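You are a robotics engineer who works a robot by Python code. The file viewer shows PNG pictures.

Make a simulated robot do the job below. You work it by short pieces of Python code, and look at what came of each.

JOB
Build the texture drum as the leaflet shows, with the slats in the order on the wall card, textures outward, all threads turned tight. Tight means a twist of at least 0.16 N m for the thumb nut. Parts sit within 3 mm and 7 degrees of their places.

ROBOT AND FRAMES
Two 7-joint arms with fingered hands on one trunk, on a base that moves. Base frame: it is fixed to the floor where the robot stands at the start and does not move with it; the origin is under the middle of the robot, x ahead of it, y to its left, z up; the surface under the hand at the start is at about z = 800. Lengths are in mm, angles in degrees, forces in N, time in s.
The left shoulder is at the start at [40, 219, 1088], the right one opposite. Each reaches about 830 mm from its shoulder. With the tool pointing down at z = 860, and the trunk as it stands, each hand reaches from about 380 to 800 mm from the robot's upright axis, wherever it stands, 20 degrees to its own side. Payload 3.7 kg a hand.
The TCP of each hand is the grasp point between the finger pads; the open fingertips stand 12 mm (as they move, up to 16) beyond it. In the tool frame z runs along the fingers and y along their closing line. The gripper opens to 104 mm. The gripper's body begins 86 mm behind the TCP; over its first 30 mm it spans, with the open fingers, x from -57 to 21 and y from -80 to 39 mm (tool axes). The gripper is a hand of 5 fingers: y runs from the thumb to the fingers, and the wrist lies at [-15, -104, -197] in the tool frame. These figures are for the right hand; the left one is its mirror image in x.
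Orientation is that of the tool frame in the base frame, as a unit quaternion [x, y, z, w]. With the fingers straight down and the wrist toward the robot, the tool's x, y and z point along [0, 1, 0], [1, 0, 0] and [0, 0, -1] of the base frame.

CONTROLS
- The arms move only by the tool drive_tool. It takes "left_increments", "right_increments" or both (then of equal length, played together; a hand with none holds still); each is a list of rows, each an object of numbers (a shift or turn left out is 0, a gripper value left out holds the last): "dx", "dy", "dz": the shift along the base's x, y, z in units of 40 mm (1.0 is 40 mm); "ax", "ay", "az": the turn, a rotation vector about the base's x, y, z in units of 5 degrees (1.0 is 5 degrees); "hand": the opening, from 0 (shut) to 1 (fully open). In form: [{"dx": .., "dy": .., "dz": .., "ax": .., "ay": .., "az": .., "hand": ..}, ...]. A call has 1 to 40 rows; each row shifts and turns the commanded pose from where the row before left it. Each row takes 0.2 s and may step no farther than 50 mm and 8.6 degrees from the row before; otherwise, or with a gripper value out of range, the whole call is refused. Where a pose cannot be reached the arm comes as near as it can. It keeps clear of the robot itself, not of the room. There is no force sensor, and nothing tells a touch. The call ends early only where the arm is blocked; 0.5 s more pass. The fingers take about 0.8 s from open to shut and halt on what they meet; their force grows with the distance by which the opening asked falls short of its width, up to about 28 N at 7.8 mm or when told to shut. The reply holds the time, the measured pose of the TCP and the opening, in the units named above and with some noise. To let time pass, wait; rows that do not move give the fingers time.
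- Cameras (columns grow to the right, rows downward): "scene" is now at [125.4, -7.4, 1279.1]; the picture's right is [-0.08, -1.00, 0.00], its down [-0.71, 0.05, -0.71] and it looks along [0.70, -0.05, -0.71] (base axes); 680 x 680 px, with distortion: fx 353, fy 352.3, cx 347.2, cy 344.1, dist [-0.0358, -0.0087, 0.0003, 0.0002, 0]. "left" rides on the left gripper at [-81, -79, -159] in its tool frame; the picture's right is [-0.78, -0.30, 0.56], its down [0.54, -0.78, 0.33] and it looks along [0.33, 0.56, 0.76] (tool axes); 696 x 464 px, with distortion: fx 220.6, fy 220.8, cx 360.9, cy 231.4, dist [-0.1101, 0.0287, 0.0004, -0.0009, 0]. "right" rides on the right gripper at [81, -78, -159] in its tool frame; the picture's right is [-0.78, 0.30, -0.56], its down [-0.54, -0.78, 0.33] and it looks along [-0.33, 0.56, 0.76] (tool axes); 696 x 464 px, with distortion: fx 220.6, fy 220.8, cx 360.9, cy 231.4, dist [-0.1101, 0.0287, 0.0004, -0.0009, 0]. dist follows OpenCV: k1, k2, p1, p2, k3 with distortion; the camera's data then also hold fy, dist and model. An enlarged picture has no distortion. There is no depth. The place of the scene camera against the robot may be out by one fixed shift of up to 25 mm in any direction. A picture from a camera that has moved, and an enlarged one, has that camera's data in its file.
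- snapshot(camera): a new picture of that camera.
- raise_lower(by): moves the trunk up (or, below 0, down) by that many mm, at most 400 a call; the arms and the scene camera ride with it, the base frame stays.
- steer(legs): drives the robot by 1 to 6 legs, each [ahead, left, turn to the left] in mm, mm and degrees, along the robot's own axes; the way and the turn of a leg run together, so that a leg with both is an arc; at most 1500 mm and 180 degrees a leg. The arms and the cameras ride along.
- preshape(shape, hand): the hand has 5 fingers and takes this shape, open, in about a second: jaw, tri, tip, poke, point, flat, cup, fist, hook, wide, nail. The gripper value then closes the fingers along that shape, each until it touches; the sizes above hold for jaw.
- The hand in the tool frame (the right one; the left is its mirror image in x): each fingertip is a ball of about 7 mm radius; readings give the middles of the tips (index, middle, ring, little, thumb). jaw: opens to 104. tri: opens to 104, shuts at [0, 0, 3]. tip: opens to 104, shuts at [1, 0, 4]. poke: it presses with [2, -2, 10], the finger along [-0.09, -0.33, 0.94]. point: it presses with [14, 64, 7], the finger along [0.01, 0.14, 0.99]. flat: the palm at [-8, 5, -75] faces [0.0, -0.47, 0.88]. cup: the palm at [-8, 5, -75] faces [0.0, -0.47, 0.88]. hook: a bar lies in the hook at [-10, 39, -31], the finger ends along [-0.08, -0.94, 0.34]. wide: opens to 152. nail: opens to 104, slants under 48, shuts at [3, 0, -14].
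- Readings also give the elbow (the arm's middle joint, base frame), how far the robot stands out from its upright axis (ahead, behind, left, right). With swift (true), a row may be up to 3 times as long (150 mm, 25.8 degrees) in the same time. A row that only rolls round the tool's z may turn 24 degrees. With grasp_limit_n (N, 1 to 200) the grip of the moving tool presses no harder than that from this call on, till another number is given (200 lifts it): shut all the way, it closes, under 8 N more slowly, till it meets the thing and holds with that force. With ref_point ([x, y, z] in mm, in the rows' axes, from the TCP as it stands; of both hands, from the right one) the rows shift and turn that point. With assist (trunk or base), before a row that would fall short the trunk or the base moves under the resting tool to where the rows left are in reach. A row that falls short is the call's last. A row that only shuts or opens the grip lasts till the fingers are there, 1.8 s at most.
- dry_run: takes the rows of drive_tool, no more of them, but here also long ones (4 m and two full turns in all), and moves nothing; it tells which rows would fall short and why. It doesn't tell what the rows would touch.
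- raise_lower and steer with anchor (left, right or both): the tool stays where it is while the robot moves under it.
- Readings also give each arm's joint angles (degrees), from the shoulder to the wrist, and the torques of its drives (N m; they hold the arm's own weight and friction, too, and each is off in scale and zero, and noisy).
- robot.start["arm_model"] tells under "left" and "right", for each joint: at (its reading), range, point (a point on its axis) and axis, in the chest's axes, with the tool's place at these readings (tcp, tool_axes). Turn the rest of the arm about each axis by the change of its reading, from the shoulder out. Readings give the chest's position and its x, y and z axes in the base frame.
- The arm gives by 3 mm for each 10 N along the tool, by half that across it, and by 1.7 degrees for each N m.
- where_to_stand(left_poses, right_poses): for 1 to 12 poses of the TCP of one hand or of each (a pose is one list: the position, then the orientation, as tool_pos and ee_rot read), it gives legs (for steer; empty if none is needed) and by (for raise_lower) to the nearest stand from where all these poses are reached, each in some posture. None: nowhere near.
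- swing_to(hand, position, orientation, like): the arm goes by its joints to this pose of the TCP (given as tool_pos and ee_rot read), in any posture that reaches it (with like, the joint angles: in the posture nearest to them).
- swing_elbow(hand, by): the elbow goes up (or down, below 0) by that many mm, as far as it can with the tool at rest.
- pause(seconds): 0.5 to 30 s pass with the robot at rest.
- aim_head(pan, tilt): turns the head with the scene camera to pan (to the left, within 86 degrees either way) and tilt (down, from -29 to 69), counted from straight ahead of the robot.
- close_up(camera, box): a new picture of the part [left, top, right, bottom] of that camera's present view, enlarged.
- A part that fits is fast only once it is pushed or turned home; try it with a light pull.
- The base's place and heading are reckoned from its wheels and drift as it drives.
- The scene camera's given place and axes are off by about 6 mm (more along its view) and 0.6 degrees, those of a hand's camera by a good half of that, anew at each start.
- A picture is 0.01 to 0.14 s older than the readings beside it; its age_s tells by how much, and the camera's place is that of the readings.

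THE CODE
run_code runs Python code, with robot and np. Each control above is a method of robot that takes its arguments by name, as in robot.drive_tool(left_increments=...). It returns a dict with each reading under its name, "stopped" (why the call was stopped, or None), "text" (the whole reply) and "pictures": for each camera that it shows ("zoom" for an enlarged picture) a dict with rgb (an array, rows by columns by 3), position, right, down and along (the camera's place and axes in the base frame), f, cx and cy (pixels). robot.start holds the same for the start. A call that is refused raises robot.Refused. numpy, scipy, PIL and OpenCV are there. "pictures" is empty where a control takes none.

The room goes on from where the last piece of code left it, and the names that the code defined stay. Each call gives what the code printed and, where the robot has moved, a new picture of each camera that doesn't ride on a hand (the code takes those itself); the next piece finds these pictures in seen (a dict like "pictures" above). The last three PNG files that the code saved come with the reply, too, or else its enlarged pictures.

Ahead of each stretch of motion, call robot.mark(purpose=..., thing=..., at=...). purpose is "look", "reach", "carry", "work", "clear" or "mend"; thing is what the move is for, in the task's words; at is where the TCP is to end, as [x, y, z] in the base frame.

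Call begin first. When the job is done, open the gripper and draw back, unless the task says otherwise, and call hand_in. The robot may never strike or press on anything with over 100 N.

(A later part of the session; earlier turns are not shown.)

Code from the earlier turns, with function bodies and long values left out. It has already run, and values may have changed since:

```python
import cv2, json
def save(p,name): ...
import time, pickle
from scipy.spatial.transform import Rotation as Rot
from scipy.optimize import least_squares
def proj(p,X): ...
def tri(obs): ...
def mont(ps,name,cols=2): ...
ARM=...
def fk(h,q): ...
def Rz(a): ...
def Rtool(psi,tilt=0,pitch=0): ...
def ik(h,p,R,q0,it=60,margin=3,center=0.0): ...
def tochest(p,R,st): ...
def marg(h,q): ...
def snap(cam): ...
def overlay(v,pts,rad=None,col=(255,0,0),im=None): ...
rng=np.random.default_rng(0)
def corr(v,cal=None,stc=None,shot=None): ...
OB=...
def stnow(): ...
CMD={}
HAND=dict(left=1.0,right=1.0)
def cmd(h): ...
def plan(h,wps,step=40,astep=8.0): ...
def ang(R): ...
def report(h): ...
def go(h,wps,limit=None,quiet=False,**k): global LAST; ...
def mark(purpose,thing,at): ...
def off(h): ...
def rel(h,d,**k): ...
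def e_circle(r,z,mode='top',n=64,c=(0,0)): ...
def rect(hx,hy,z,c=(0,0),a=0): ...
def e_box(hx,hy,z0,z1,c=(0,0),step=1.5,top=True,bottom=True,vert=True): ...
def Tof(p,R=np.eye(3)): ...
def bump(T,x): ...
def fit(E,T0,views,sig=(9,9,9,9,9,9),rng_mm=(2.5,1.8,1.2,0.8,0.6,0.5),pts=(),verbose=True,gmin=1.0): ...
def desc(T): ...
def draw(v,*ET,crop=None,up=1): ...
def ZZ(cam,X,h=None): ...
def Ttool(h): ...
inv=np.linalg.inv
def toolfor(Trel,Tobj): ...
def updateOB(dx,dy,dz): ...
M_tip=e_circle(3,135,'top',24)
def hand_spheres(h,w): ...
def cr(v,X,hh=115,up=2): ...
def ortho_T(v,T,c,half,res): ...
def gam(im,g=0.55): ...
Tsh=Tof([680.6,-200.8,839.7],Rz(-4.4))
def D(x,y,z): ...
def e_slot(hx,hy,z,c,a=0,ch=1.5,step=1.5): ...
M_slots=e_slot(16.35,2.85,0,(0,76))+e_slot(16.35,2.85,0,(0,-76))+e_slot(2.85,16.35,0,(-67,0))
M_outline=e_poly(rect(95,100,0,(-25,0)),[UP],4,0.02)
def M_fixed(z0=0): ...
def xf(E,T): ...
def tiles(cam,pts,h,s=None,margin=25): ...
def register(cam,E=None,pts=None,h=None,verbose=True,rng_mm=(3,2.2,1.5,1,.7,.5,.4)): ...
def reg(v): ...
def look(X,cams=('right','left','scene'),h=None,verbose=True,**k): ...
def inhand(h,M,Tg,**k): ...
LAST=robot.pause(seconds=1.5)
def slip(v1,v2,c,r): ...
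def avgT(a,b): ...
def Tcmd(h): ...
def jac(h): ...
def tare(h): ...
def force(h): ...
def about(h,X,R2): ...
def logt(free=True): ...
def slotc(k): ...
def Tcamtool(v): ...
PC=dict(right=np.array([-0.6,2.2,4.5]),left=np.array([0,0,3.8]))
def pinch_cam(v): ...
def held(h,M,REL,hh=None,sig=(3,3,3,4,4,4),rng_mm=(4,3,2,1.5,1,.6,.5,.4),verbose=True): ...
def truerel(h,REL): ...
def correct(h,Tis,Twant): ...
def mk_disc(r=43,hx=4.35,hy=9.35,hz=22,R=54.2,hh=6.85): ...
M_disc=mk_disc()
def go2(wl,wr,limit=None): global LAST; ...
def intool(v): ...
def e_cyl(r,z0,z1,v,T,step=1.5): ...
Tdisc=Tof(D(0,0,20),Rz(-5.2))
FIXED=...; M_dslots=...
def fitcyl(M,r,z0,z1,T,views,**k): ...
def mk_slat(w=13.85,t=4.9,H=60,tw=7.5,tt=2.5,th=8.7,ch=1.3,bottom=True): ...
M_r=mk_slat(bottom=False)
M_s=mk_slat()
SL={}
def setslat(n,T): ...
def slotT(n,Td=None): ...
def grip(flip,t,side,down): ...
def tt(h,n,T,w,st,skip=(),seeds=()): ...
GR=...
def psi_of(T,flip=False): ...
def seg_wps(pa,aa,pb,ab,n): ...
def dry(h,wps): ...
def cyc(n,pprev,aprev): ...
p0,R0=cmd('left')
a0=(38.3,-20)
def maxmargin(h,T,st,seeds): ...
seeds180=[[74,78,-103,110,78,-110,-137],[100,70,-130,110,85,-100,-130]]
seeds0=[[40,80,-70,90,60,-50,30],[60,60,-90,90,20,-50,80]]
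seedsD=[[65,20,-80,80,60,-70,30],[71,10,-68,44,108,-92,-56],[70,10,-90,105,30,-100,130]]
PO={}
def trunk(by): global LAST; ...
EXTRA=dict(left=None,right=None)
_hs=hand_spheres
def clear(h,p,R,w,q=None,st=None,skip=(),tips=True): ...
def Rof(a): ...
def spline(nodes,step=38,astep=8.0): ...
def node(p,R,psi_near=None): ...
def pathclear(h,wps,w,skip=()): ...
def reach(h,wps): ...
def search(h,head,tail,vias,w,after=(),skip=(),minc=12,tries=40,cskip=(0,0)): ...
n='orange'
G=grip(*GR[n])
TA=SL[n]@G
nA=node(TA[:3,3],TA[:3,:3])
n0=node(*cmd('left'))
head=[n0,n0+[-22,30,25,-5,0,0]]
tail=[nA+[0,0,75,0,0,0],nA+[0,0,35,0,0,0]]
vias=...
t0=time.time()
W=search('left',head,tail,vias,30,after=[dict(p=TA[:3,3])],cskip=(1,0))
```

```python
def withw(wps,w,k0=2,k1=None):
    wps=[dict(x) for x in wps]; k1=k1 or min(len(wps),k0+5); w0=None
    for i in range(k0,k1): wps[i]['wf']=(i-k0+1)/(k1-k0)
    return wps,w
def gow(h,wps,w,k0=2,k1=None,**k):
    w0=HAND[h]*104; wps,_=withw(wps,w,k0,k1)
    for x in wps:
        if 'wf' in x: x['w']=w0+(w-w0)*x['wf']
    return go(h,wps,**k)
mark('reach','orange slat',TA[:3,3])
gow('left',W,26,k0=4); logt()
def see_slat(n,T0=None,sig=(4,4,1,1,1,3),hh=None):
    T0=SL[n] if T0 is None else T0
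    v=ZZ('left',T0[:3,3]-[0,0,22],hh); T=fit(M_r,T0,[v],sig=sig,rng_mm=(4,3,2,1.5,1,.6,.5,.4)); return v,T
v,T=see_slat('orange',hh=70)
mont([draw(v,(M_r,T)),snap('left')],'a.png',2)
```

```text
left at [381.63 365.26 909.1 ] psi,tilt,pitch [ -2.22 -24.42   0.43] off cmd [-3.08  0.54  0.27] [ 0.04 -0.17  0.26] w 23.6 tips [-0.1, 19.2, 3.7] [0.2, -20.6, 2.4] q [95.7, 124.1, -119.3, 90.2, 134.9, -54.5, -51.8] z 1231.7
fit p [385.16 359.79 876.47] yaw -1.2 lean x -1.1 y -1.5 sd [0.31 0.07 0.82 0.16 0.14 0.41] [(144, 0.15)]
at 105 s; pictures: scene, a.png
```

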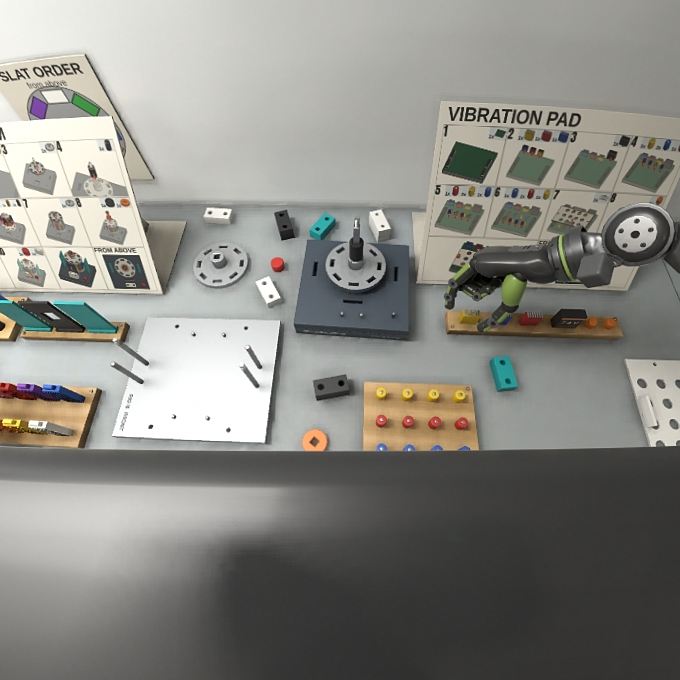

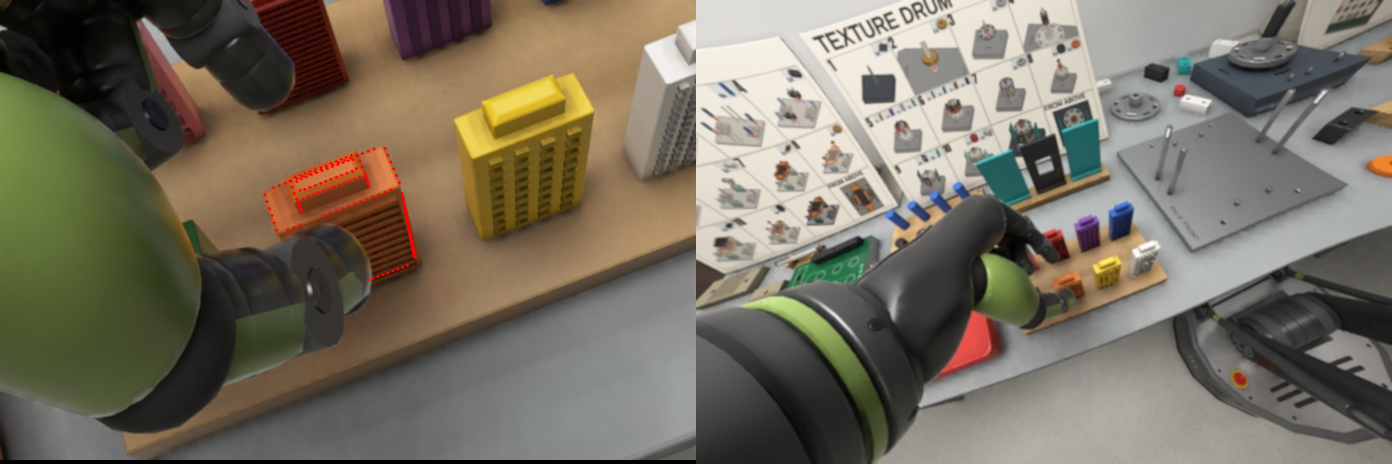

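```python
def gpoint(n):
    flip,t,side,down=GR[n]; return np.array([-0.5,(-side if flip else side),-down,1])
def descend(n,v,T):
    d=(T@gpoint(n))[:3]-pinch_cam(v); print('d',d)
    go('left',[rel('left',d+[0,0,16],w=25,step=12),rel('left',d+[0,0,2.5],step=7)],quiet=True)
    v,T=see_slat(n,T,hh=62); d=(T@gpoint(n))[:3]-pinch_cam(v); print('left to go',d); return v,T,d
def grab(n,d,force_n=10):
    tare('left'); go('left',[rel('left',d,w=20,n=2)],quiet=True); print('F',force('left')); go('left',[dict(w=0)],limit=force_n)
v,T,d=descend('orange',v,T)
va=v; Ta=T
if np.abs(d[:2]).max()<3.5:
    grab('orange',d); mark('carry','orange slat',(slotT('orange')@G)[:3,3])
    go('left',[rel('left',[0,0,12],step=4),rel('left',[0,0,30],step=18)]); print('F',force('left'))
    R0_=inv(Tcamtool(va))@Tof(Ta[:3,3]-d,Ta[:3,:3])
    v=ZZ('left',(Ttool('left')@R0_)[:3,3]-[0,0,25],62); T=fit(M_s,Tcamtool(v)@R0_,[v],sig=(3,3,2,4,4,4),rng_mm=(4,3,2,1.5,1,.6,.5,.4)); RELs=inv(Tcamtool(v))@T; print(R0_[:3,3],RELs[:3,3])
mont([draw(va,(M_r,Ta)),draw(v,(M_s,T))],'a.png',2)
```

```text
d [  3.29  -1.09 -33.58]
fit p [384.28 360.54 876.21] yaw -1.7 lean x -4.8 y -1.3 sd [0.26 0.07 0.64 0.15 0.17 0.46] [(128, 0.09)]
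left to go [-2.6   0.77 -1.07]
F [ 0.53 -1.03 -1.88]
left at [383.93 364.36 875.9 ] psi,tilt,pitch [ -2.64 -24.52   0.42] off cmd [-1.47 -0.05 -0.78] [-0.06 -0.18 -0.16] w 9.7 tips [-0.4, 10.8, 3.9] [0.6, -10.2, 2.6] q [100.6, 122.2, -127.4, 86.7, 136.2, -52.3, -55.8] z 1231.7
left at [382.53 364.56 905.6 ] psi,tilt,pitch [ -2.64 -24.52   0.42] off cmd [-2.87  0.15 -1.08] [-0.06 -0.18 -0.16] w 9.4 tips [-0.4, 10.8, 3.9] [0.6, -10.2, 2.6] q [96.1, 123.8, -119.9, 90.0, 134.8, -54.5, -51.9] z 1231.7
F [ 1.85 -1.59 -3.43]
fit p [384.61 360.78 909.16] yaw -5.3 lean x -3.9 y -0.3 sd [0.28 0.06 0.64 0.13 0.15 0.49] [(163, 0.07)]
[-4.81  1.05  0.45] [-5.16  2.2  -0.61]
at 110 s; pictures: scene, a.png
```

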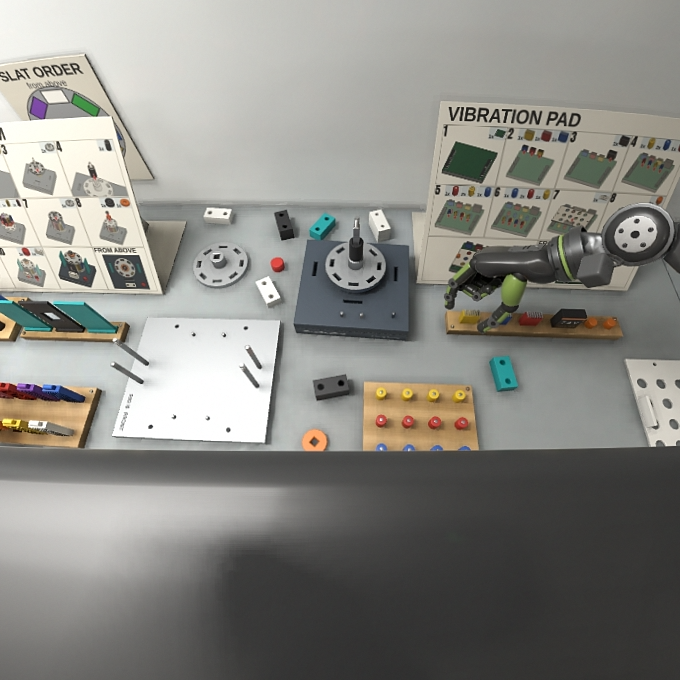

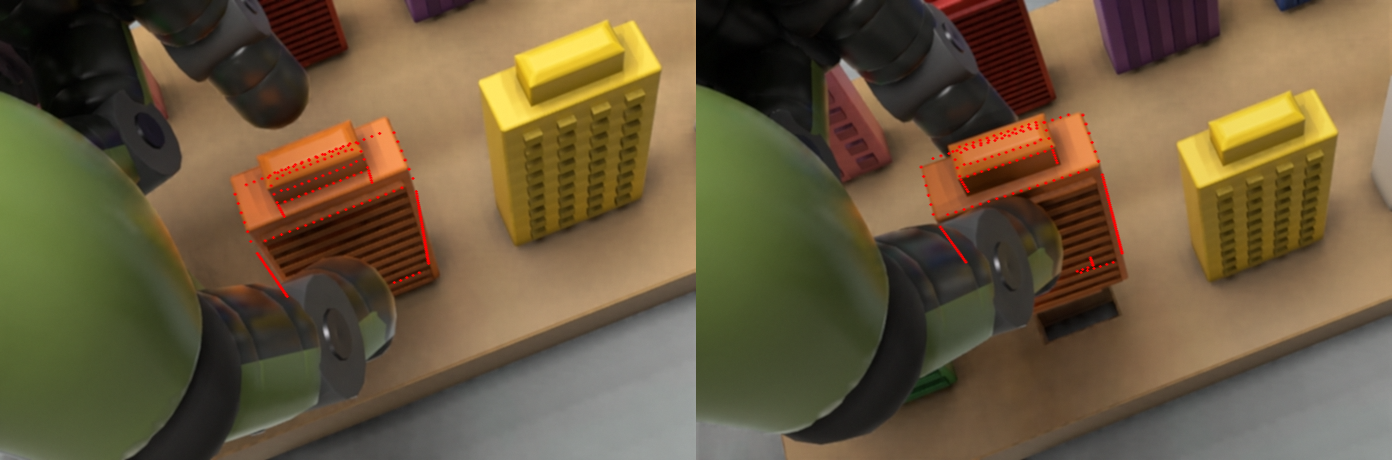

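```python
from scipy.optimize import minimize
def boxpts(hx,hy,z0,z1): return np.array(rect(hx,hy,z0)+rect(hx,hy,z1))
def slat_solids(bottom=True):
    S=[boxpts(4.95,13.9,-60,0),np.vstack([boxpts(2.5,7.5,0,7.4),rect(1.2,6.2,8.7)]),boxpts(0.1,12,-57,-3)+[-6.1,0,0]]
    S[2]=np.vstack([S[2],S[2]+[2,0,0]])
    if bottom: S.append(np.vstack([boxpts(2.5,7.5,-67.4,-60),rect(1.2,6.2,-68.7)]))
    return S
def raster(v,solids,T,sc=1.0):
    H,W=v['rgb'].shape[:2]; m=np.zeros((int(H*sc),int(W*sc)),np.uint8)
    for S in solids:
        u=(proj(v,S@T[:3,:3].T+T[:3,3])+0.5)*sc-0.5; cv2.fillConvexPoly(m,cv2.convexHull(np.round(u*16).astype(np.int32)),255,cv2.LINE_AA,4)
    return m
def occmask(v,T,grow=1.5):
    H,W=v['rgb'].shape[:2]; m=np.zeros((H,W),np.uint8); occ=v.get('occ')
    if occ is None: return m
    dT=np.linalg.norm(T[:3,3]-v['position'])
    for c in occ:
        d=(c[:3]-v['position'])@v['along']; L=np.linalg.norm(c[:3]-v['position'])
        if d<40 or L>dT+6: continue
        u=proj(v,c[:3]); 
        if np.abs(u).max()<5000: cv2.circle(m,(int(u[0]),int(u[1])),int(v['f']*(c[3]+grow)/d*L/d),255,-1)
    return m
def member(v,solids,T,white=False):
    im=cv2.GaussianBlur(v['rgb'].astype(np.float32),(0,0),0.8)+8
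    F=np.stack([np.log(im[...,0]/im[...,1]),np.log(im[...,2]/im[...,1]),np.log(im.mean(2))*(0.5 if white else 0.12)],-1)
    m=raster(v,solids,T); occ=occmask(v,T); ppm=v['f']/np.linalg.norm(T[:3,3]-v['position']); k=lambda r:cv2.getStructuringElement(cv2.MORPH_ELLIPSE,(2*int(r*ppm)+1,)*2)
    ins=(cv2.erode(m,k(2.0))>200)&(occ==0); out=(cv2.dilate(m,k(9))>0)&(cv2.dilate(m,k(3.5))==0)
    lo=np.percentile(F[ins|out],0.5,axis=0)-.1; bw=0.035; B=np.clip(((F-lo)/bw).astype(int),0,99); 
    from scipy.ndimage import gaussian_filter
    def hist(s):
        h=np.zeros((100,100,100),np.float32); np.add.at(h,tuple(B[s].T),1); return gaussian_filter(h,1.2)/s.sum()
    hi,ho=hist(ins),hist(out); a=hi[tuple(B.transpose(2,0,1))]; b=ho[tuple(B.transpose(2,0,1))]
    p=(a-b)/(a+b+2e-5); p[(occ>0)&(p<0)]=0
    return p
def regfit(solids,T0,views,sig,white=False,iters=2):
    views=[corr(v) for v in views]; T=T0; x=np.zeros(6); sig=np.array(sig,float)
    for it in range(iters):
        Ps=[cv2.resize(member(v,solids,T,white).astype(np.float32),None,fx=.5,fy=.5,interpolation=cv2.INTER_AREA) for v in views]
        ar=[(v['f']/np.linalg.norm(T0[:3,3]-v['position'])/2)**2 for v in views]
        def cost(y):
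            Ty=bump(T0,y*sig); return -sum(float((raster(v,solids,Ty,.5)[:p.shape[0],:p.shape[1]]*p).sum())/255/a for v,p,a in zip(views,Ps,ar))+1.5*(y@y)
        y=x/sig; 
        for sc in (0.6,0.2):
            y=minimize(cost,y,method='Nelder-Mead',options=dict(initial_simplex=np.vstack([y,y+sc*np.eye(6)]),maxfev=450,xatol=.005,fatol=.02)).x
        x=y*sig; T=bump(T0,x)
    return T
def slatfit(T0,views,sig,bottom=True,white=False,verbose=True):
    T1=regfit(slat_solids(bottom),T0,views,sig,white)
    if verbose: print('region',desc(T1))
    return fit(M_s if bottom else M_r,T1,views,sig=np.minimum(sig,(1,1,1,1,1,2)),rng_mm=(.8,.6,.45,.4),verbose=verbose)
t0=time.time()
Ta2=slatfit(SL['orange'],[va],(3,3,1,1.5,1.5,2),False)
T=slatfit(Tcamtool(v)@inv(Tcamtool(va))@Tof(Ta2[:3,3]-d,Ta2[:3,:3]),[v],(3,3,1.5,4,4,4)); print(time.time()-t0)
pm=member(corr(v),slat_solids(),T); RELs=inv(Tcamtool(v))@T; print(RELs[:3,3])
mont([draw(va,(M_r,Ta2),crop=(Ta2[:3,3]-[0,0,25],200)),draw(v,(M_s,T),crop=(T[:3,3]-[0,0,25],200)),np.repeat((127+127*pm).astype(np.uint8)[30:430,150:550,None],3,2)],'a.png',3)
```

```text
region p [387.45 360.74 876.02] yaw -3.2 lean x 0.1 y -0.1
fit p [387.24 360.49 875.23] yaw -2.1 lean x -0.7 y 0.0 sd [0.22 0.06 0.52 0.14 0.16 0.41] [(163, 0.07)]
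region p [385.93 360.96 906.87] yaw -2.4 lean x 2.7 y -2.0
fit p [385.97 360.85 907.25] yaw -0.3 lean x 2.0 y -1.4 sd [0.29 0.07 0.63 0.15 0.17 0.6 ] [(136, 0.11)]
2.303910970687866
[-4.26  3.57  1.06]
at 110 s; pictures: a.png
```

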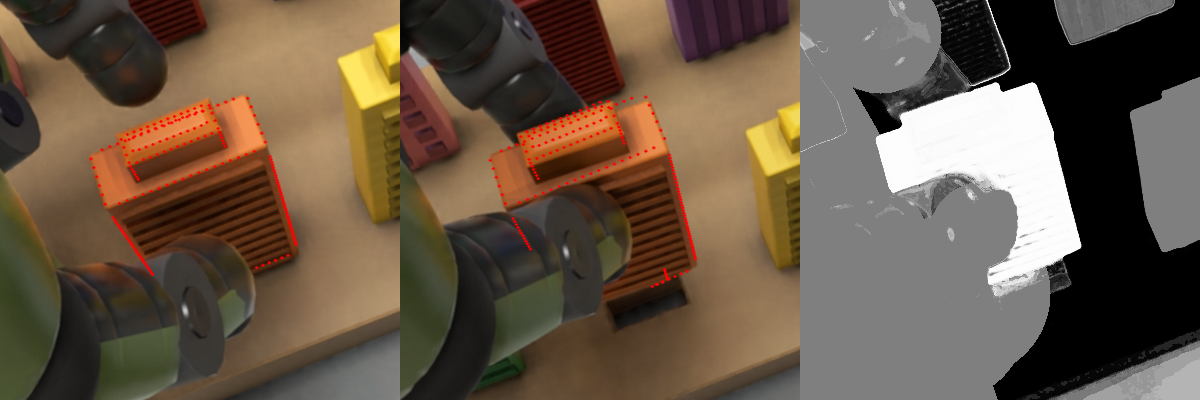

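```python
from scipy.ndimage import gaussian_filter
def member(v,solids,T,white=False):
    im=cv2.GaussianBlur(v['rgb'].astype(np.float32),(0,0),0.8)+8
    F=np.stack([np.log(im[...,0]/im[...,1]),np.log(im[...,2]/im[...,1]),np.log(im.mean(2))*(0.5 if white else 0.12)],-1)
    m=raster(v,solids,T); occ=occmask(v,T,1.0); occ2=occmask(v,T,5); ppm=v['f']/np.linalg.norm(T[:3,3]-v['position']); k=lambda r:cv2.getStructuringElement(cv2.MORPH_ELLIPSE,(2*int(r*ppm)+1,)*2)
    ins=(cv2.erode(m,k(1.8))>200)&(occ2==0)
    if ins.sum()<200: ins=(cv2.erode(m,k(1.8))>200)&(occ==0)
    out=(cv2.dilate(m,k(10))>0)&(cv2.dilate(m,k(3.5))==0)&(occ2==0)
    lo=np.percentile(F[ins|out],0.5,axis=0)-.1; B=np.clip(((F-lo)/0.035).astype(int),0,99)
    def hist(s):
        h=np.zeros((100,100,100),np.float32); np.add.at(h,tuple(B[s].T),1); return gaussian_filter(h,1.3)/max(1,s.sum())
    hi,ho=hist(ins),hist(out); a=hi[tuple(B.transpose(2,0,1))]; b=ho[tuple(B.transpose(2,0,1))]
    p=(a-b)/(a+b+2e-5); p[(occ2>0)&(p<0)]*=0.3; p[(occ>0)&(p<0)]=0
    return p-0.03
T=slatfit(Tcamtool(v)@inv(Tcamtool(va))@Tof(Ta2[:3,3]-d,Ta2[:3,:3]),[v],(3,3,1.5,4,4,4))
RELs=inv(Tcamtool(v))@T; print(RELs[:3,3]); vheld=v
def carried(REL): return np.array([np.r_[(REL@[0,y,z,1])[:3],7] for y in (-8,8) for z in (-12,-35,-62)])
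def plan_put(n,RELs,hover=5,skipx=()):
    Tg=Tof([0,0,8.7+hover])@slotT(n); RT=truerel('left',RELs); pB,RB=toolfor(RT,Tg)
    flip=GR[n][0]; psi={'orange':-95,'purple':40,'white':-5,'green':-50,'yellow':40,'red':-5,'pink':-50,'blue':-95}[n]
    nB=node(pB,RB,psi); n0=node(*cmd('left'),-180 if flip else 0); EXTRA['left']=carried(RT)
    out=Tg[:3,:3]@[-1,0,0]
    head=[n0,n0+[0,0,55,0,0,0]]; tail=[nB+np.r_[out*12,85,0,0,0],nB+np.r_[out*3,40,0,0,0],nB]
    mid=(n0[3]+nB[3])/2
    vias=[[np.array([x,y,z,ps,(n0[4]+nB[4])/2,0])] for x in (480,540,600) for y in (20,90,160,220) for z in (990,1020,1060) for ps in (mid,mid-25,mid-50,mid+25)]
    W=search('left',head,tail,vias,12,after=[dict(p=pB-[0,0,hover+12])],skip=('s_'+n,'t_'+n)+tuple(skipx),cskip=(1,2),minc=6); EXTRA['left']=None
    return W,RT,Tg
W,RT,Tg=plan_put('orange',RELs)
mont([draw(v,(M_s,T),crop=(T[:3,3]-[0,0,25],200))],'a.png',1)
```

```text
region p [386.02 360.88 907.15] yaw -4.0 lean x 1.6 y -1.7
fit p [385.83 360.85 907.52] yaw -0.8 lean x 1.9 y -1.3 sd [0.29 0.06 0.62 0.15 0.17 0.61] [(138, 0.1)]
[-4.38  3.43  0.82]
Traceback (most recent call last):
  File "code82", line 29, in <module>
    W,RT,Tg=plan_put('orange',RELs)
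            ~~~~~~~~^^^^^^^^^^^^^^^
  File "code82", line 24, in plan_put
    head=[n0,n0+[0,0,55,0,0,0]]; tail=[nB+np.r_[out*12,85,0,0,0],nB+np.r_[out*3,40,0,0,0],nB]
                                       ~~^~~~~~~~~~~~~~~~~~~~~~~
ValueError: operands could not be broadcast together with shapes (6,) (7,)
at 110 s; pictures: none, as the robot has not moved
```

```python
PSI={'orange':-95,'purple':40,'white':-5,'green':-50,'yellow':40,'red':-5,'pink':-50,'blue':-95}
def plan_put(n,RELs,hover=5,skipx=()):
    Tg=Tof([0,0,8.7+hover])@slotT(n); RT=truerel('left',RELs); pB,RB=toolfor(RT,Tg)
    flip=GR[n][0]
    nB=node(pB,RB,PSI[n]); n0=node(*cmd('left'),-180 if flip else 0); EXTRA['left']=carried(RT)
    out=(Tg[:3,:3]@[-1,0,0])[:2]
    head=[n0,n0+[0,0,55,0,0,0]]; tail=[nB+np.r_[out*12,85,0,0,0],nB+np.r_[out*3,40,0,0,0],nB]
    mid=(n0[3]+nB[3])/2
    vias=[[np.array([x,y,z,ps,(n0[4]+nB[4])/2,0])] for x in (480,540,600) for y in (20,90,160,220) for z in (990,1020,1060) for ps in (mid,mid-25,mid-50,mid+25)]
    W=search('left',head,tail,vias,12,after=[dict(p=pB-[0,0,hover+12])],skip=('s_'+n,'t_'+n)+tuple(skipx),cskip=(1,2),minc=6); EXTRA['left']=None
    return W,RT,Tg
W,RT,Tg=plan_put('orange',RELs)
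vv=dict(corr(v)); vv['rgb']=gam(vv['rgb'],.7)
mont([draw(vv,(M_s,T),crop=(T[:3,3]-[0,0,22],300),up=2.4)],'a.png',1)
```

```text
path 19 rows via [[480.0, 220.0, 990.0, -25.0, -25.0, 0.0]] clear (13.5, 'postsL', 53, 5) tried 1
at 110 s; pictures: scene, a.png
```

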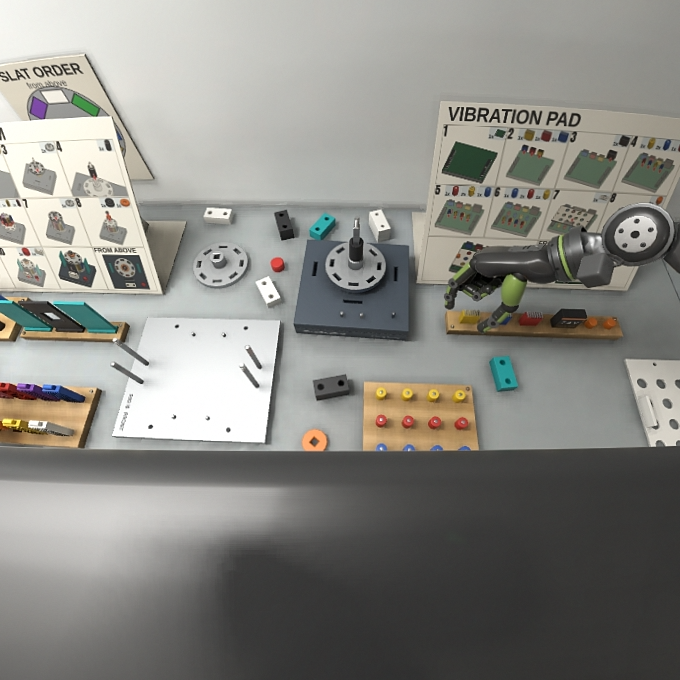

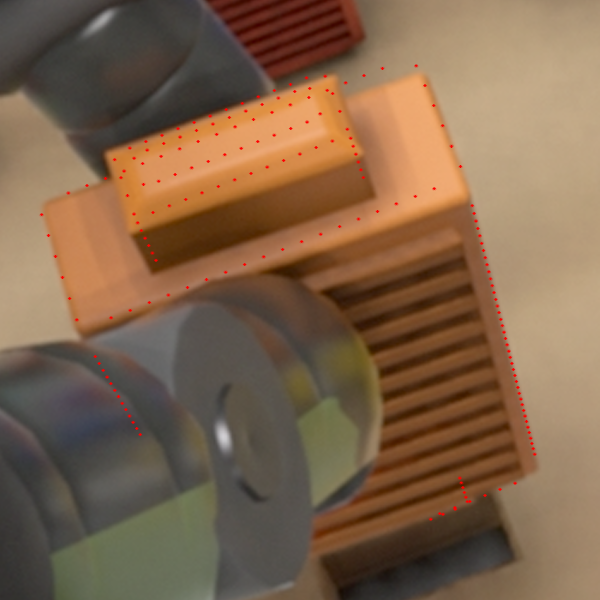

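```python
def regfit(solids,T0,views,sig,white=False,iters=2,x0=None):
    views=[corr(v) for v in views]; x=np.zeros(6) if x0 is None else x0; T=bump(T0,x); sig=np.array(sig,float)
    for it in range(iters):
        Ps=[]; Vs=[]
        for v in views:
            p=member(v,solids,T,white).astype(np.float32); u=proj(v,np.vstack(solids)@T[:3,:3].T+T[:3,3]); mg=v['f']*7/np.linalg.norm(T[:3,3]-v['position'])
            a=np.clip(u.min(0)-mg,0,None).astype(int); b=np.minimum(u.max(0)+mg,p.shape[::-1]).astype(int)
            Ps.append(p[a[1]:b[1],a[0]:b[0]].copy()); Vs.append(dict(v,cx=v['cx']-a[0],cy=v['cy']-a[1],rgb=Ps[-1]))
        ar=[(v['f']/np.linalg.norm(T0[:3,3]-v['position']))**2 for v in views]
        def cost(y):
            Ty=bump(T0,y*sig); return -sum(float((raster(v,solids,Ty)*p).sum())/255/a for v,p,a in zip(Vs,Ps,ar))+1.0*(y@y)
        y=x/sig
        for sc in ((0.6,0.25) if it==0 else (0.2,0.08)):
            y=minimize(cost,y,method='Nelder-Mead',options=dict(initial_simplex=np.vstack([y,y+sc*np.linalg.qr(rng.normal(size=(6,6)))[0]]),maxfev=500,xatol=.003,fatol=.01)).x
        x=y*sig; T=bump(T0,x)
    return T
def slat_solids(bottom=True):
    g=0.3   # the outline is drawn a little fat
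    S=[boxpts(4.95-g,13.9-g,-60+g,-g),np.vstack([boxpts(2.5-g*.5,7.5-g*.5,-1,7.3),rect(1.1,6.1,8.5)]),np.vstack([boxpts(0.1,11.5,-57,-3)+[-5.8,0,0],boxpts(0.1,11.5,-57,-3)])]
    if bottom: S.append(np.vstack([boxpts(2.5-g*.5,7.5-g*.5,-67.3,-59),rect(1.1,6.1,-68.5)]))
    return S
def slatfit(T0,views,sig,bottom=True,white=False,verbose=True):
    T=regfit(slat_solids(bottom),T0,views,sig,white)
    if verbose: print('slat',desc(T),'foot',T[:3,3]-68.7*T[:3,2])
    return T
T=slatfit(T,[v],(3,3,1.5,4,4,4)); RELs=inv(Tcamtool(v))@T
W,RT,Tg=plan_put('orange',RELs)
go('left',W); logt()
def set_fixed():
    global FIXED
    FIXED=list(M_slots+M_outline+e_box(5,5,81,115,top=False,bottom=False,step=2)+M_tip)+list(xf(M_dslots+e_circle(54.2,-0.6,'far',128),inv(Tsh)@Tdisc))
def obs_slat(n,Tp,cams=('left','right','scene'),verbose=True):
    out=[]; pts=[D(0,0,40),D(0,0,125),D(0,76,0),D(-67,0,0),D(0,-76,0),D(-120,100,0),D(70,100,0),D(-120,-100,0),D(70,-100,0)]
    for c in cams:
        register(c,pts=pts,verbose=verbose); out.append(reg(ZZ(c,Tp[:3,3]-[0,0,35],66 if c=='left' else None)))
    return out
set_fixed(); Tp=Tcmd('left')@RT
A=obs_slat('orange',Tp)
print('want',desc(Tg),Tg[:3,3]-68.7*Tg[:3,2]); print('by own camera',desc(Tcamtool(A[0])@RELs))
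Tm=slatfit(Tcamtool(A[0])@RELs,A,(2,2,2,3,3,3))
Td=fit(M_disc,Tdisc,A,sig=(.5,.5,.5,.5,.5,2),rng_mm=(1.5,1,.6,.5))
mont([draw(v,(M_s,Tm),(M_dslots,Td),crop=(Tm[:3,3]-[0,0,38],230),up=u) for v,u in zip(A,(1.4,1.3,1.6))],'a.png',3)
```

```text
slat p [385.71 360.59 908.16] yaw -4.5 lean x 2.1 y -1.4 foot [383.24 362.31 839.53]
path 19 rows via [[480.0, 220.0, 990.0, -23.0, -25.0, 0.0]] clear (14.1, 'postsL', 53, 5) tried 1
left at [ 685.06 -158.41  929.9 ] psi,tilt,pitch [-92.96 -25.74  -1.86] off cmd [-3.97 -2.44 -1.36] [-0.16  0.02  0.14] w 9.4 tips [-0.4, 10.8, 3.9] [0.6, -10.2, 2.6] q [78.1, 13.3, -93.7, 45.3, 132.6, -80.5, -61.2] z 1228.6
reg left 5 shift at target [ 0.36  1.9  -0.98] rot [-0.15  0.22  0.09]
reg right 5 shift at target [-0.57 -1.45 -0.84] rot [-0.08 -0.   -0.15]
reg scene 5 shift at target [-0.88 -0.45 -0.62] rot [-0.03  0.11  0.01]
want p [ 684.5  -157.98  933.4 ] yaw -95.2 lean x 0.0 y 0.0 [ 684.5  -157.98  864.7 ]
by own camera p [ 679.93 -159.7   929.34] yaw -94.8 lean x 0.3 y 0.2
slat p [ 680.52 -158.49  930.38] yaw -94.8 lean x 0.5 y 1.7 foot [ 679.92 -160.49  861.71]
fit p [ 680.43 -200.82  859.92] yaw -5.4 lean x -0.3 y -0.0 sd [0.04 0.03 0.05 0.08 0.06 0.06] [(113, 0.09), (184, 0.18), (299, 0.16)]
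at 114 s; pictures: scene, a.png
```

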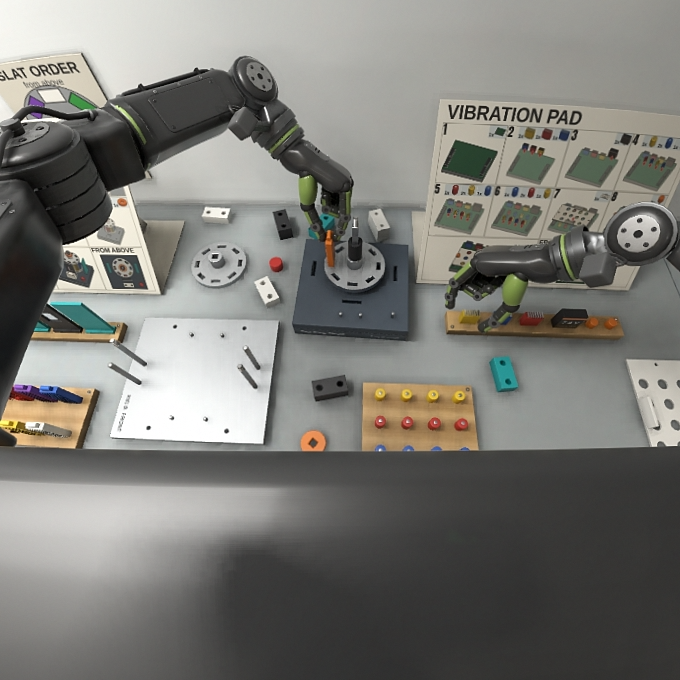

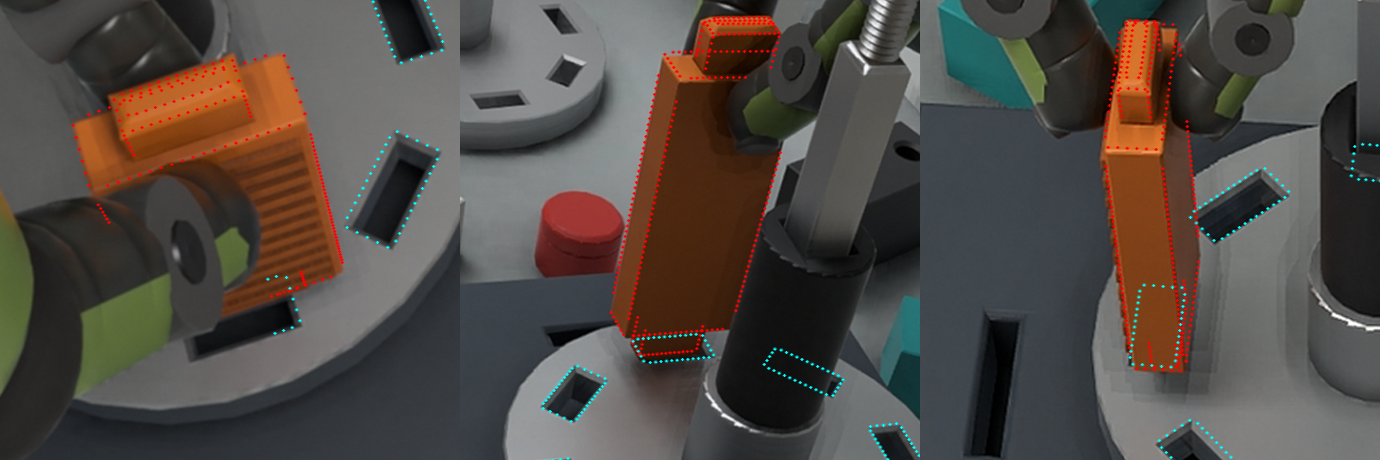

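```python
Tdisc=Tof([*Td[:2,3],859.9],Rz(-5.4)); set_fixed()
def align(n,Tm,lift=2.0):
    Tt=slotT(n); z=max(Tm[2,3],Tt[2,3]+8.7+lift); Tw_=Tof([Tt[0,3],Tt[1,3],z],Tt[:3,:3])
    p,R=correct('left',Tm,Tw_); e=np.linalg.norm((Tm[:3,3]-68.7*Tm[:3,2]-Tt[:3,3])[:2]); return p,R,z-Tt[2,3],e
def state(n,Tp,white=False,cams=('left','right','scene'),sig=(2,2,2,3,3,3),bottom=True,verbose=False):
    A=obs_slat(n,Tp,cams,verbose); T0=Tcamtool(A[0])@RELs if cams[0]=='left' else Tp
    Tm=slatfit(T0,A,sig,bottom,white,verbose=False); Tt=slotT(n); e=inv(Tt)@Tm
    print(n,'top off',e[:3,3],'foot off',(e@[0,0,-68.7,1])[:3]+[0,0,68.7],'rot',Rot.from_matrix(e[:3,:3]).as_rotvec(degrees=True)); return A,Tm
def show(A,Tm,name='a.png'):
    ups=dict(left=1.4,right=1.3,scene=1.6); mont([draw(v,(M_s,Tm),(M_dslots,Tdisc),crop=(Tm[:3,3]-[0,0,32],210),up=ups[v['cam']]) for v in A],name,3)
mark('work','orange slat',(slotT('orange')@G)[:3,3])
p,R,hgt,e=align('orange',Tm); go('left',[dict(p=p,R=R,n=3)],quiet=True)
A,Tm=state('orange',Tg)
p,R,hgt,e=align('orange',Tm,1.0); print(hgt,e)
if e<2.0:
    tare('left'); go('left',[dict(p=p-[0,0,1],R=R),dict(p=p-[0,0,hgt+2],step=2.6)]); print('F',force('left'))
    A,Tm=state('orange',slotT('orange'),bottom=False)
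show(A,Tm)
```

```text
orange top off [-2.24 -0.53 12.02] foot off [-2.6  -0.55 12.02] rot [-0.01  0.3  -0.1 ]
12.023546179083041 2.653183989914008
at 116 s; pictures: scene, a.png
```

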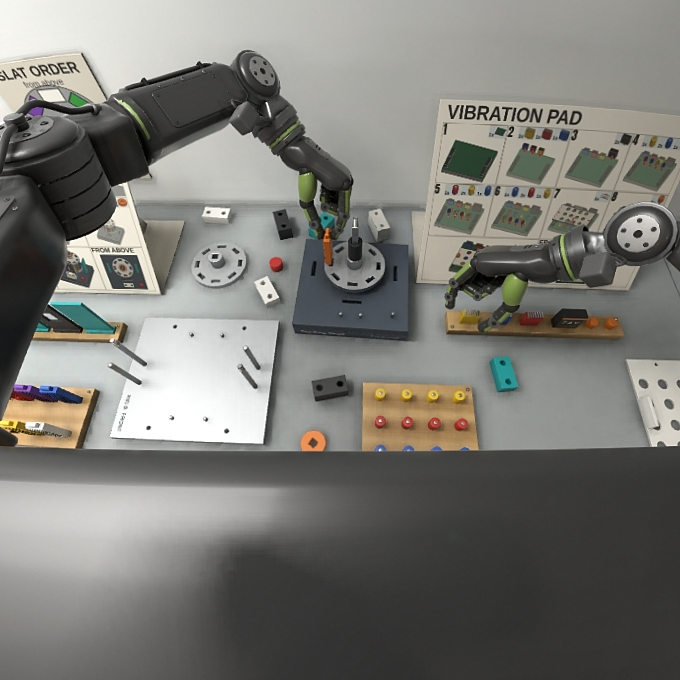

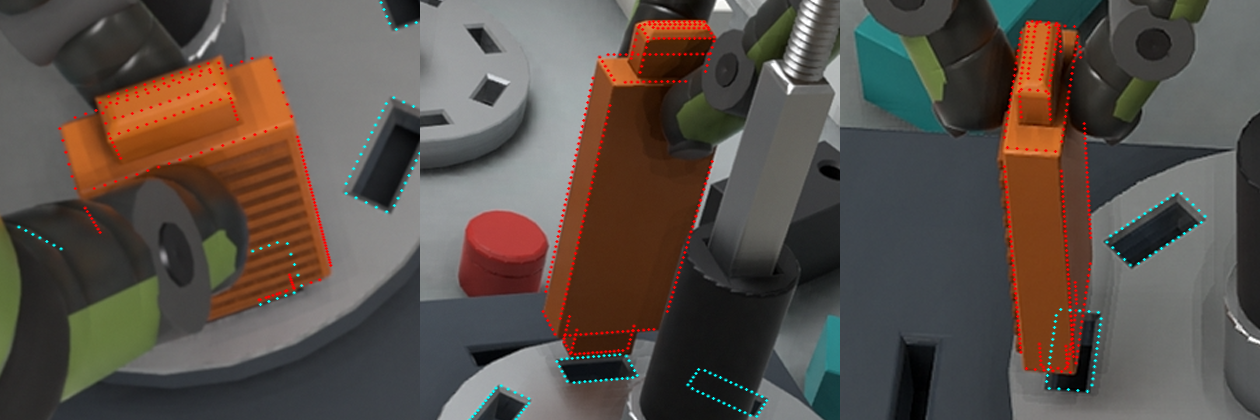

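```python
def insert(n,Tm,gain=0.7,push=2.0,white=False,cams=('left','right','scene')):
    p,R,hgt,e=align(n,Tm,1.0); c=cmd('left')[0]; p=np.r_[c[:2]+gain*(p-c)[:2],p[2]]
    tare('left'); go('left',[dict(p=p-[0,0,max(0,hgt-10.5)],R=R,n=2),dict(p=p-[0,0,hgt+push],step=2.6)]); print('F',force('left'))
    return state(n,slotT(n),white,cams,bottom=False)
A,Tm=insert('orange',Tm); show(A,Tm)
```

```text
left at [ 690.96 -157.51  918.1 ] psi,tilt,pitch [-93.79 -25.42  -0.27] off cmd [-2.27 -0.32  0.5 ] [ 0.04  0.1  -0.23] w 9.4 tips [-0.4, 10.8, 3.9] [0.6, -10.2, 2.6] q [77.4, 10.6, -93.8, 40.4, 131.0, -82.1, -63.2] z 1228.6
F [-0.5  -0.48  3.3 ]
orange top off [-0.57  0.74  0.03] foot off [-0.61  0.31  0.03] rot [-0.36  0.03  0.73]
at 118 s; pictures: scene, a.png
```

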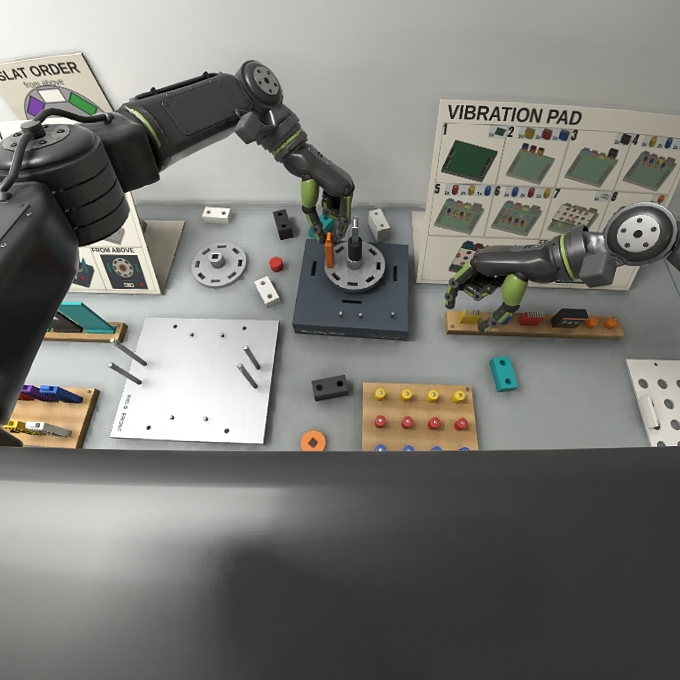

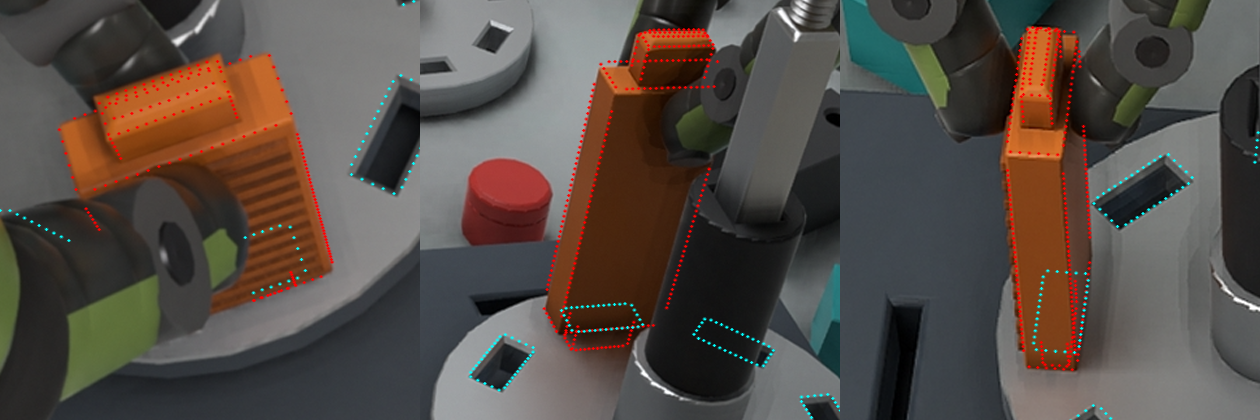

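```python
go('left',[rel('left',[0,0,-3.5],n=3)]); print('F',force('left'))
A,Tm=state('orange',slotT('orange'),bottom=False)
go('left',[rel('left',[0,0,8.5],n=4)]); print('F',force('left'))
A,Tm=state('orange',slotT('orange'),bottom=False)
Td=fit(M_disc,Tdisc,A,sig=(.5,.5,1,1,1,2),rng_mm=(1.5,1,.6,.5))
show(A,Tm)
```

```text
left at [ 691.06 -158.31  917.1 ] psi,tilt,pitch [-93.77 -25.31  -0.38] off cmd [-2.17 -1.12  3.  ] [-0.08 -0.   -0.2 ] w 9.5 tips [-0.4, 10.8, 3.9] [-0.9, -10.4, 3.1] q [77.2, 10.2, -93.6, 39.7, 130.9, -82.3, -63.5] z 1229.5
F [0.08 0.81 8.68]
orange top off [-0.02  0.91 -0.37] foot off [-0.41  0.32 -0.37] rot [-0.49  0.33  1.14]
left at [ 690.46 -157.61  920.5 ] psi,tilt,pitch [-93.62 -25.32   0.  ] off cmd [-2.77 -0.42 -2.1 ] [ 0.31 -0.02 -0.05] w 9.3 tips [-0.4, 10.8, 3.9] [0.1, -9.9, 3.3] q [78.6, 10.8, -95.9, 41.3, 133.0, -81.5, -63.0] z 1227.5
F [-0.46  0.16 -0.37]
orange top off [-0.32  1.11  3.33] foot off [-0.31 -0.3   3.34] rot [-1.18  0.    0.56]
fit p [ 680.51 -201.06  859.96] yaw -5.1 lean x 0.1 y -0.0 sd [0.04 0.03 0.05 0.08 0.05 0.06] [(102, 0.21), (201, 0.11), (303, 0.15)]
at 120 s; pictures: scene, a.png
```

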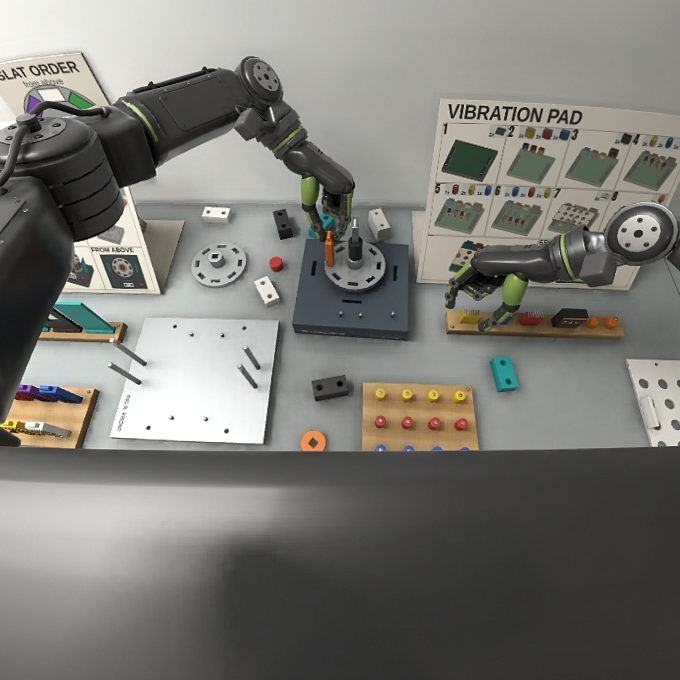

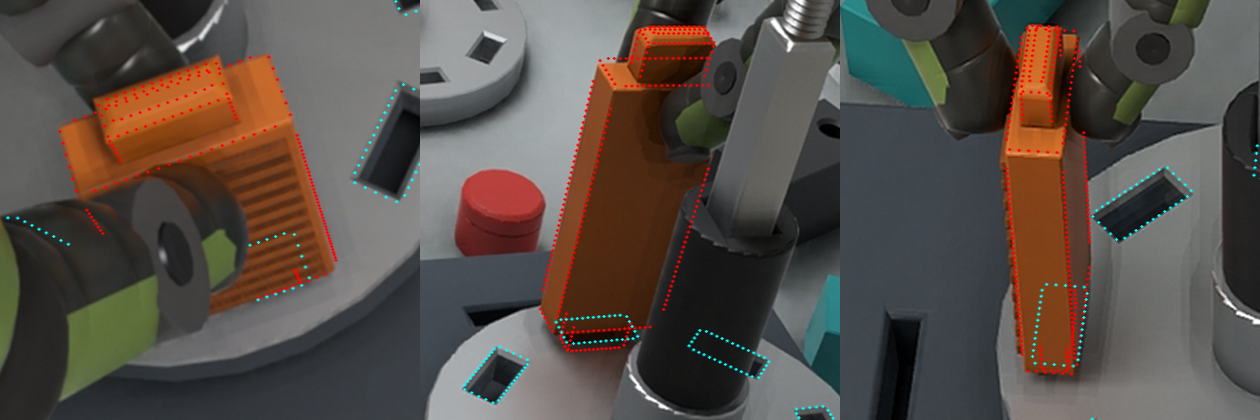

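```python
go('left',[rel('left',[0,0,-4.6],n=2)]); print('F',force('left'))
register('scene',verbose=False); register('right',verbose=False); register('left',verbose=False)
vl=reg(ZZ('left',Tm[:3,3])); Tt=Tcamtool(vl); Tt=Tt@Tof(PC['left']-[0.3,0,3.8]); pL,RL=Tt[:3,3],Tt[:3,:3]
S_=hand_spheres('left',10); X=S_[:,:3]@RL.T+pL
hs=reg(ZZ('scene',pL+[10,10,35],58)); hr_=reg(ZZ('right',pL+[10,10,40],64)); THAND=Tt
mont([overlay(hs,X[:19],S_[:19,3],im=gam(hs['rgb'],.7))[110:570],overlay(hr_,X[:19],S_[:19,3],im=gam(hr_['rgb'],.7))],'a.png',2)
```

```text
left at [ 688.96 -159.41  916.7 ] psi,tilt,pitch [-93.7  -25.31  -0.13] off cmd [-4.27 -2.22 -1.3 ] [ 0.17 -0.01 -0.14] w 9.3 tips [-0.4, 10.8, 3.9] [0.1, -9.9, 3.3] q [78.2, 10.6, -95.8, 40.9, 132.9, -81.4, -63.4] z 1227.6
F [-0.21 -0.14  2.77]
at 120 s; pictures: scene, a.png
```

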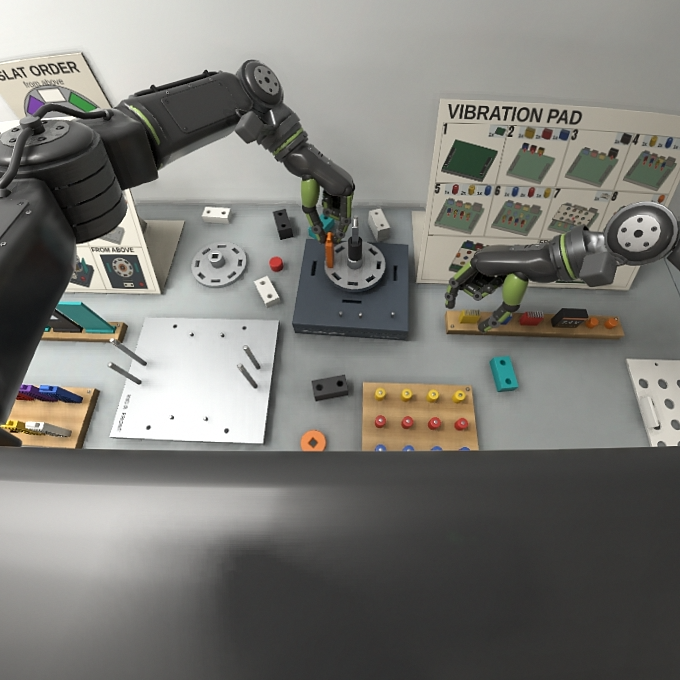

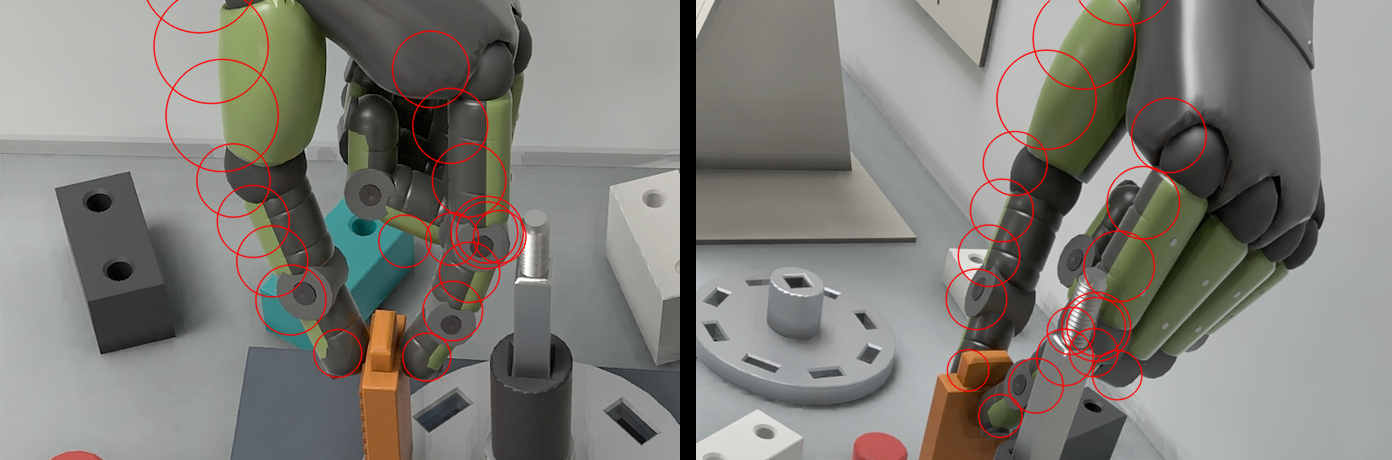

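```python
for n,u,w in [('thIP',(312,398),(308,308)),('thMCP',(265,282),(351,180)),('meta',(272,180),(394,75)),('idxPIP',(483,345),(419,333)),('idxMCP',(490,178),(499,150)),('midDIP',(372,295),(399,268))]:
    X_,r=tri([(hs,u),(hr_,w)]); print(n,(inv(THAND)@np.r_[X_,1])[:3],r)
print(LAST['left_fingertips'])
save(dict(rgb=np.zeros((8,8,3),np.uint8)),'a.png')
```

```text
thIP [  3.59 -20.02 -15.9 ] [1.18 1.18]
thMCP [ -0.94 -31.09 -49.91] [1.24 1.24]
meta [-10.52 -26.69 -78.02] [0.38 0.38]
idxPIP [  2.32  29.35 -35.01] [2.49 2.49]
idxMCP [-13.36  30.76 -81.62] [0.14 0.14]
midDIP [ 11.17  -3.04 -42.7 ] [0.68 0.68]
[[-0.4, 10.8, 3.9], [8.5, -2.4, -59.0], [24.7, -4.9, -65.8], [37.4, -5.3, -71.4], [0.1, -9.9, 3.3]]
at 120 s; pictures: a.png
```

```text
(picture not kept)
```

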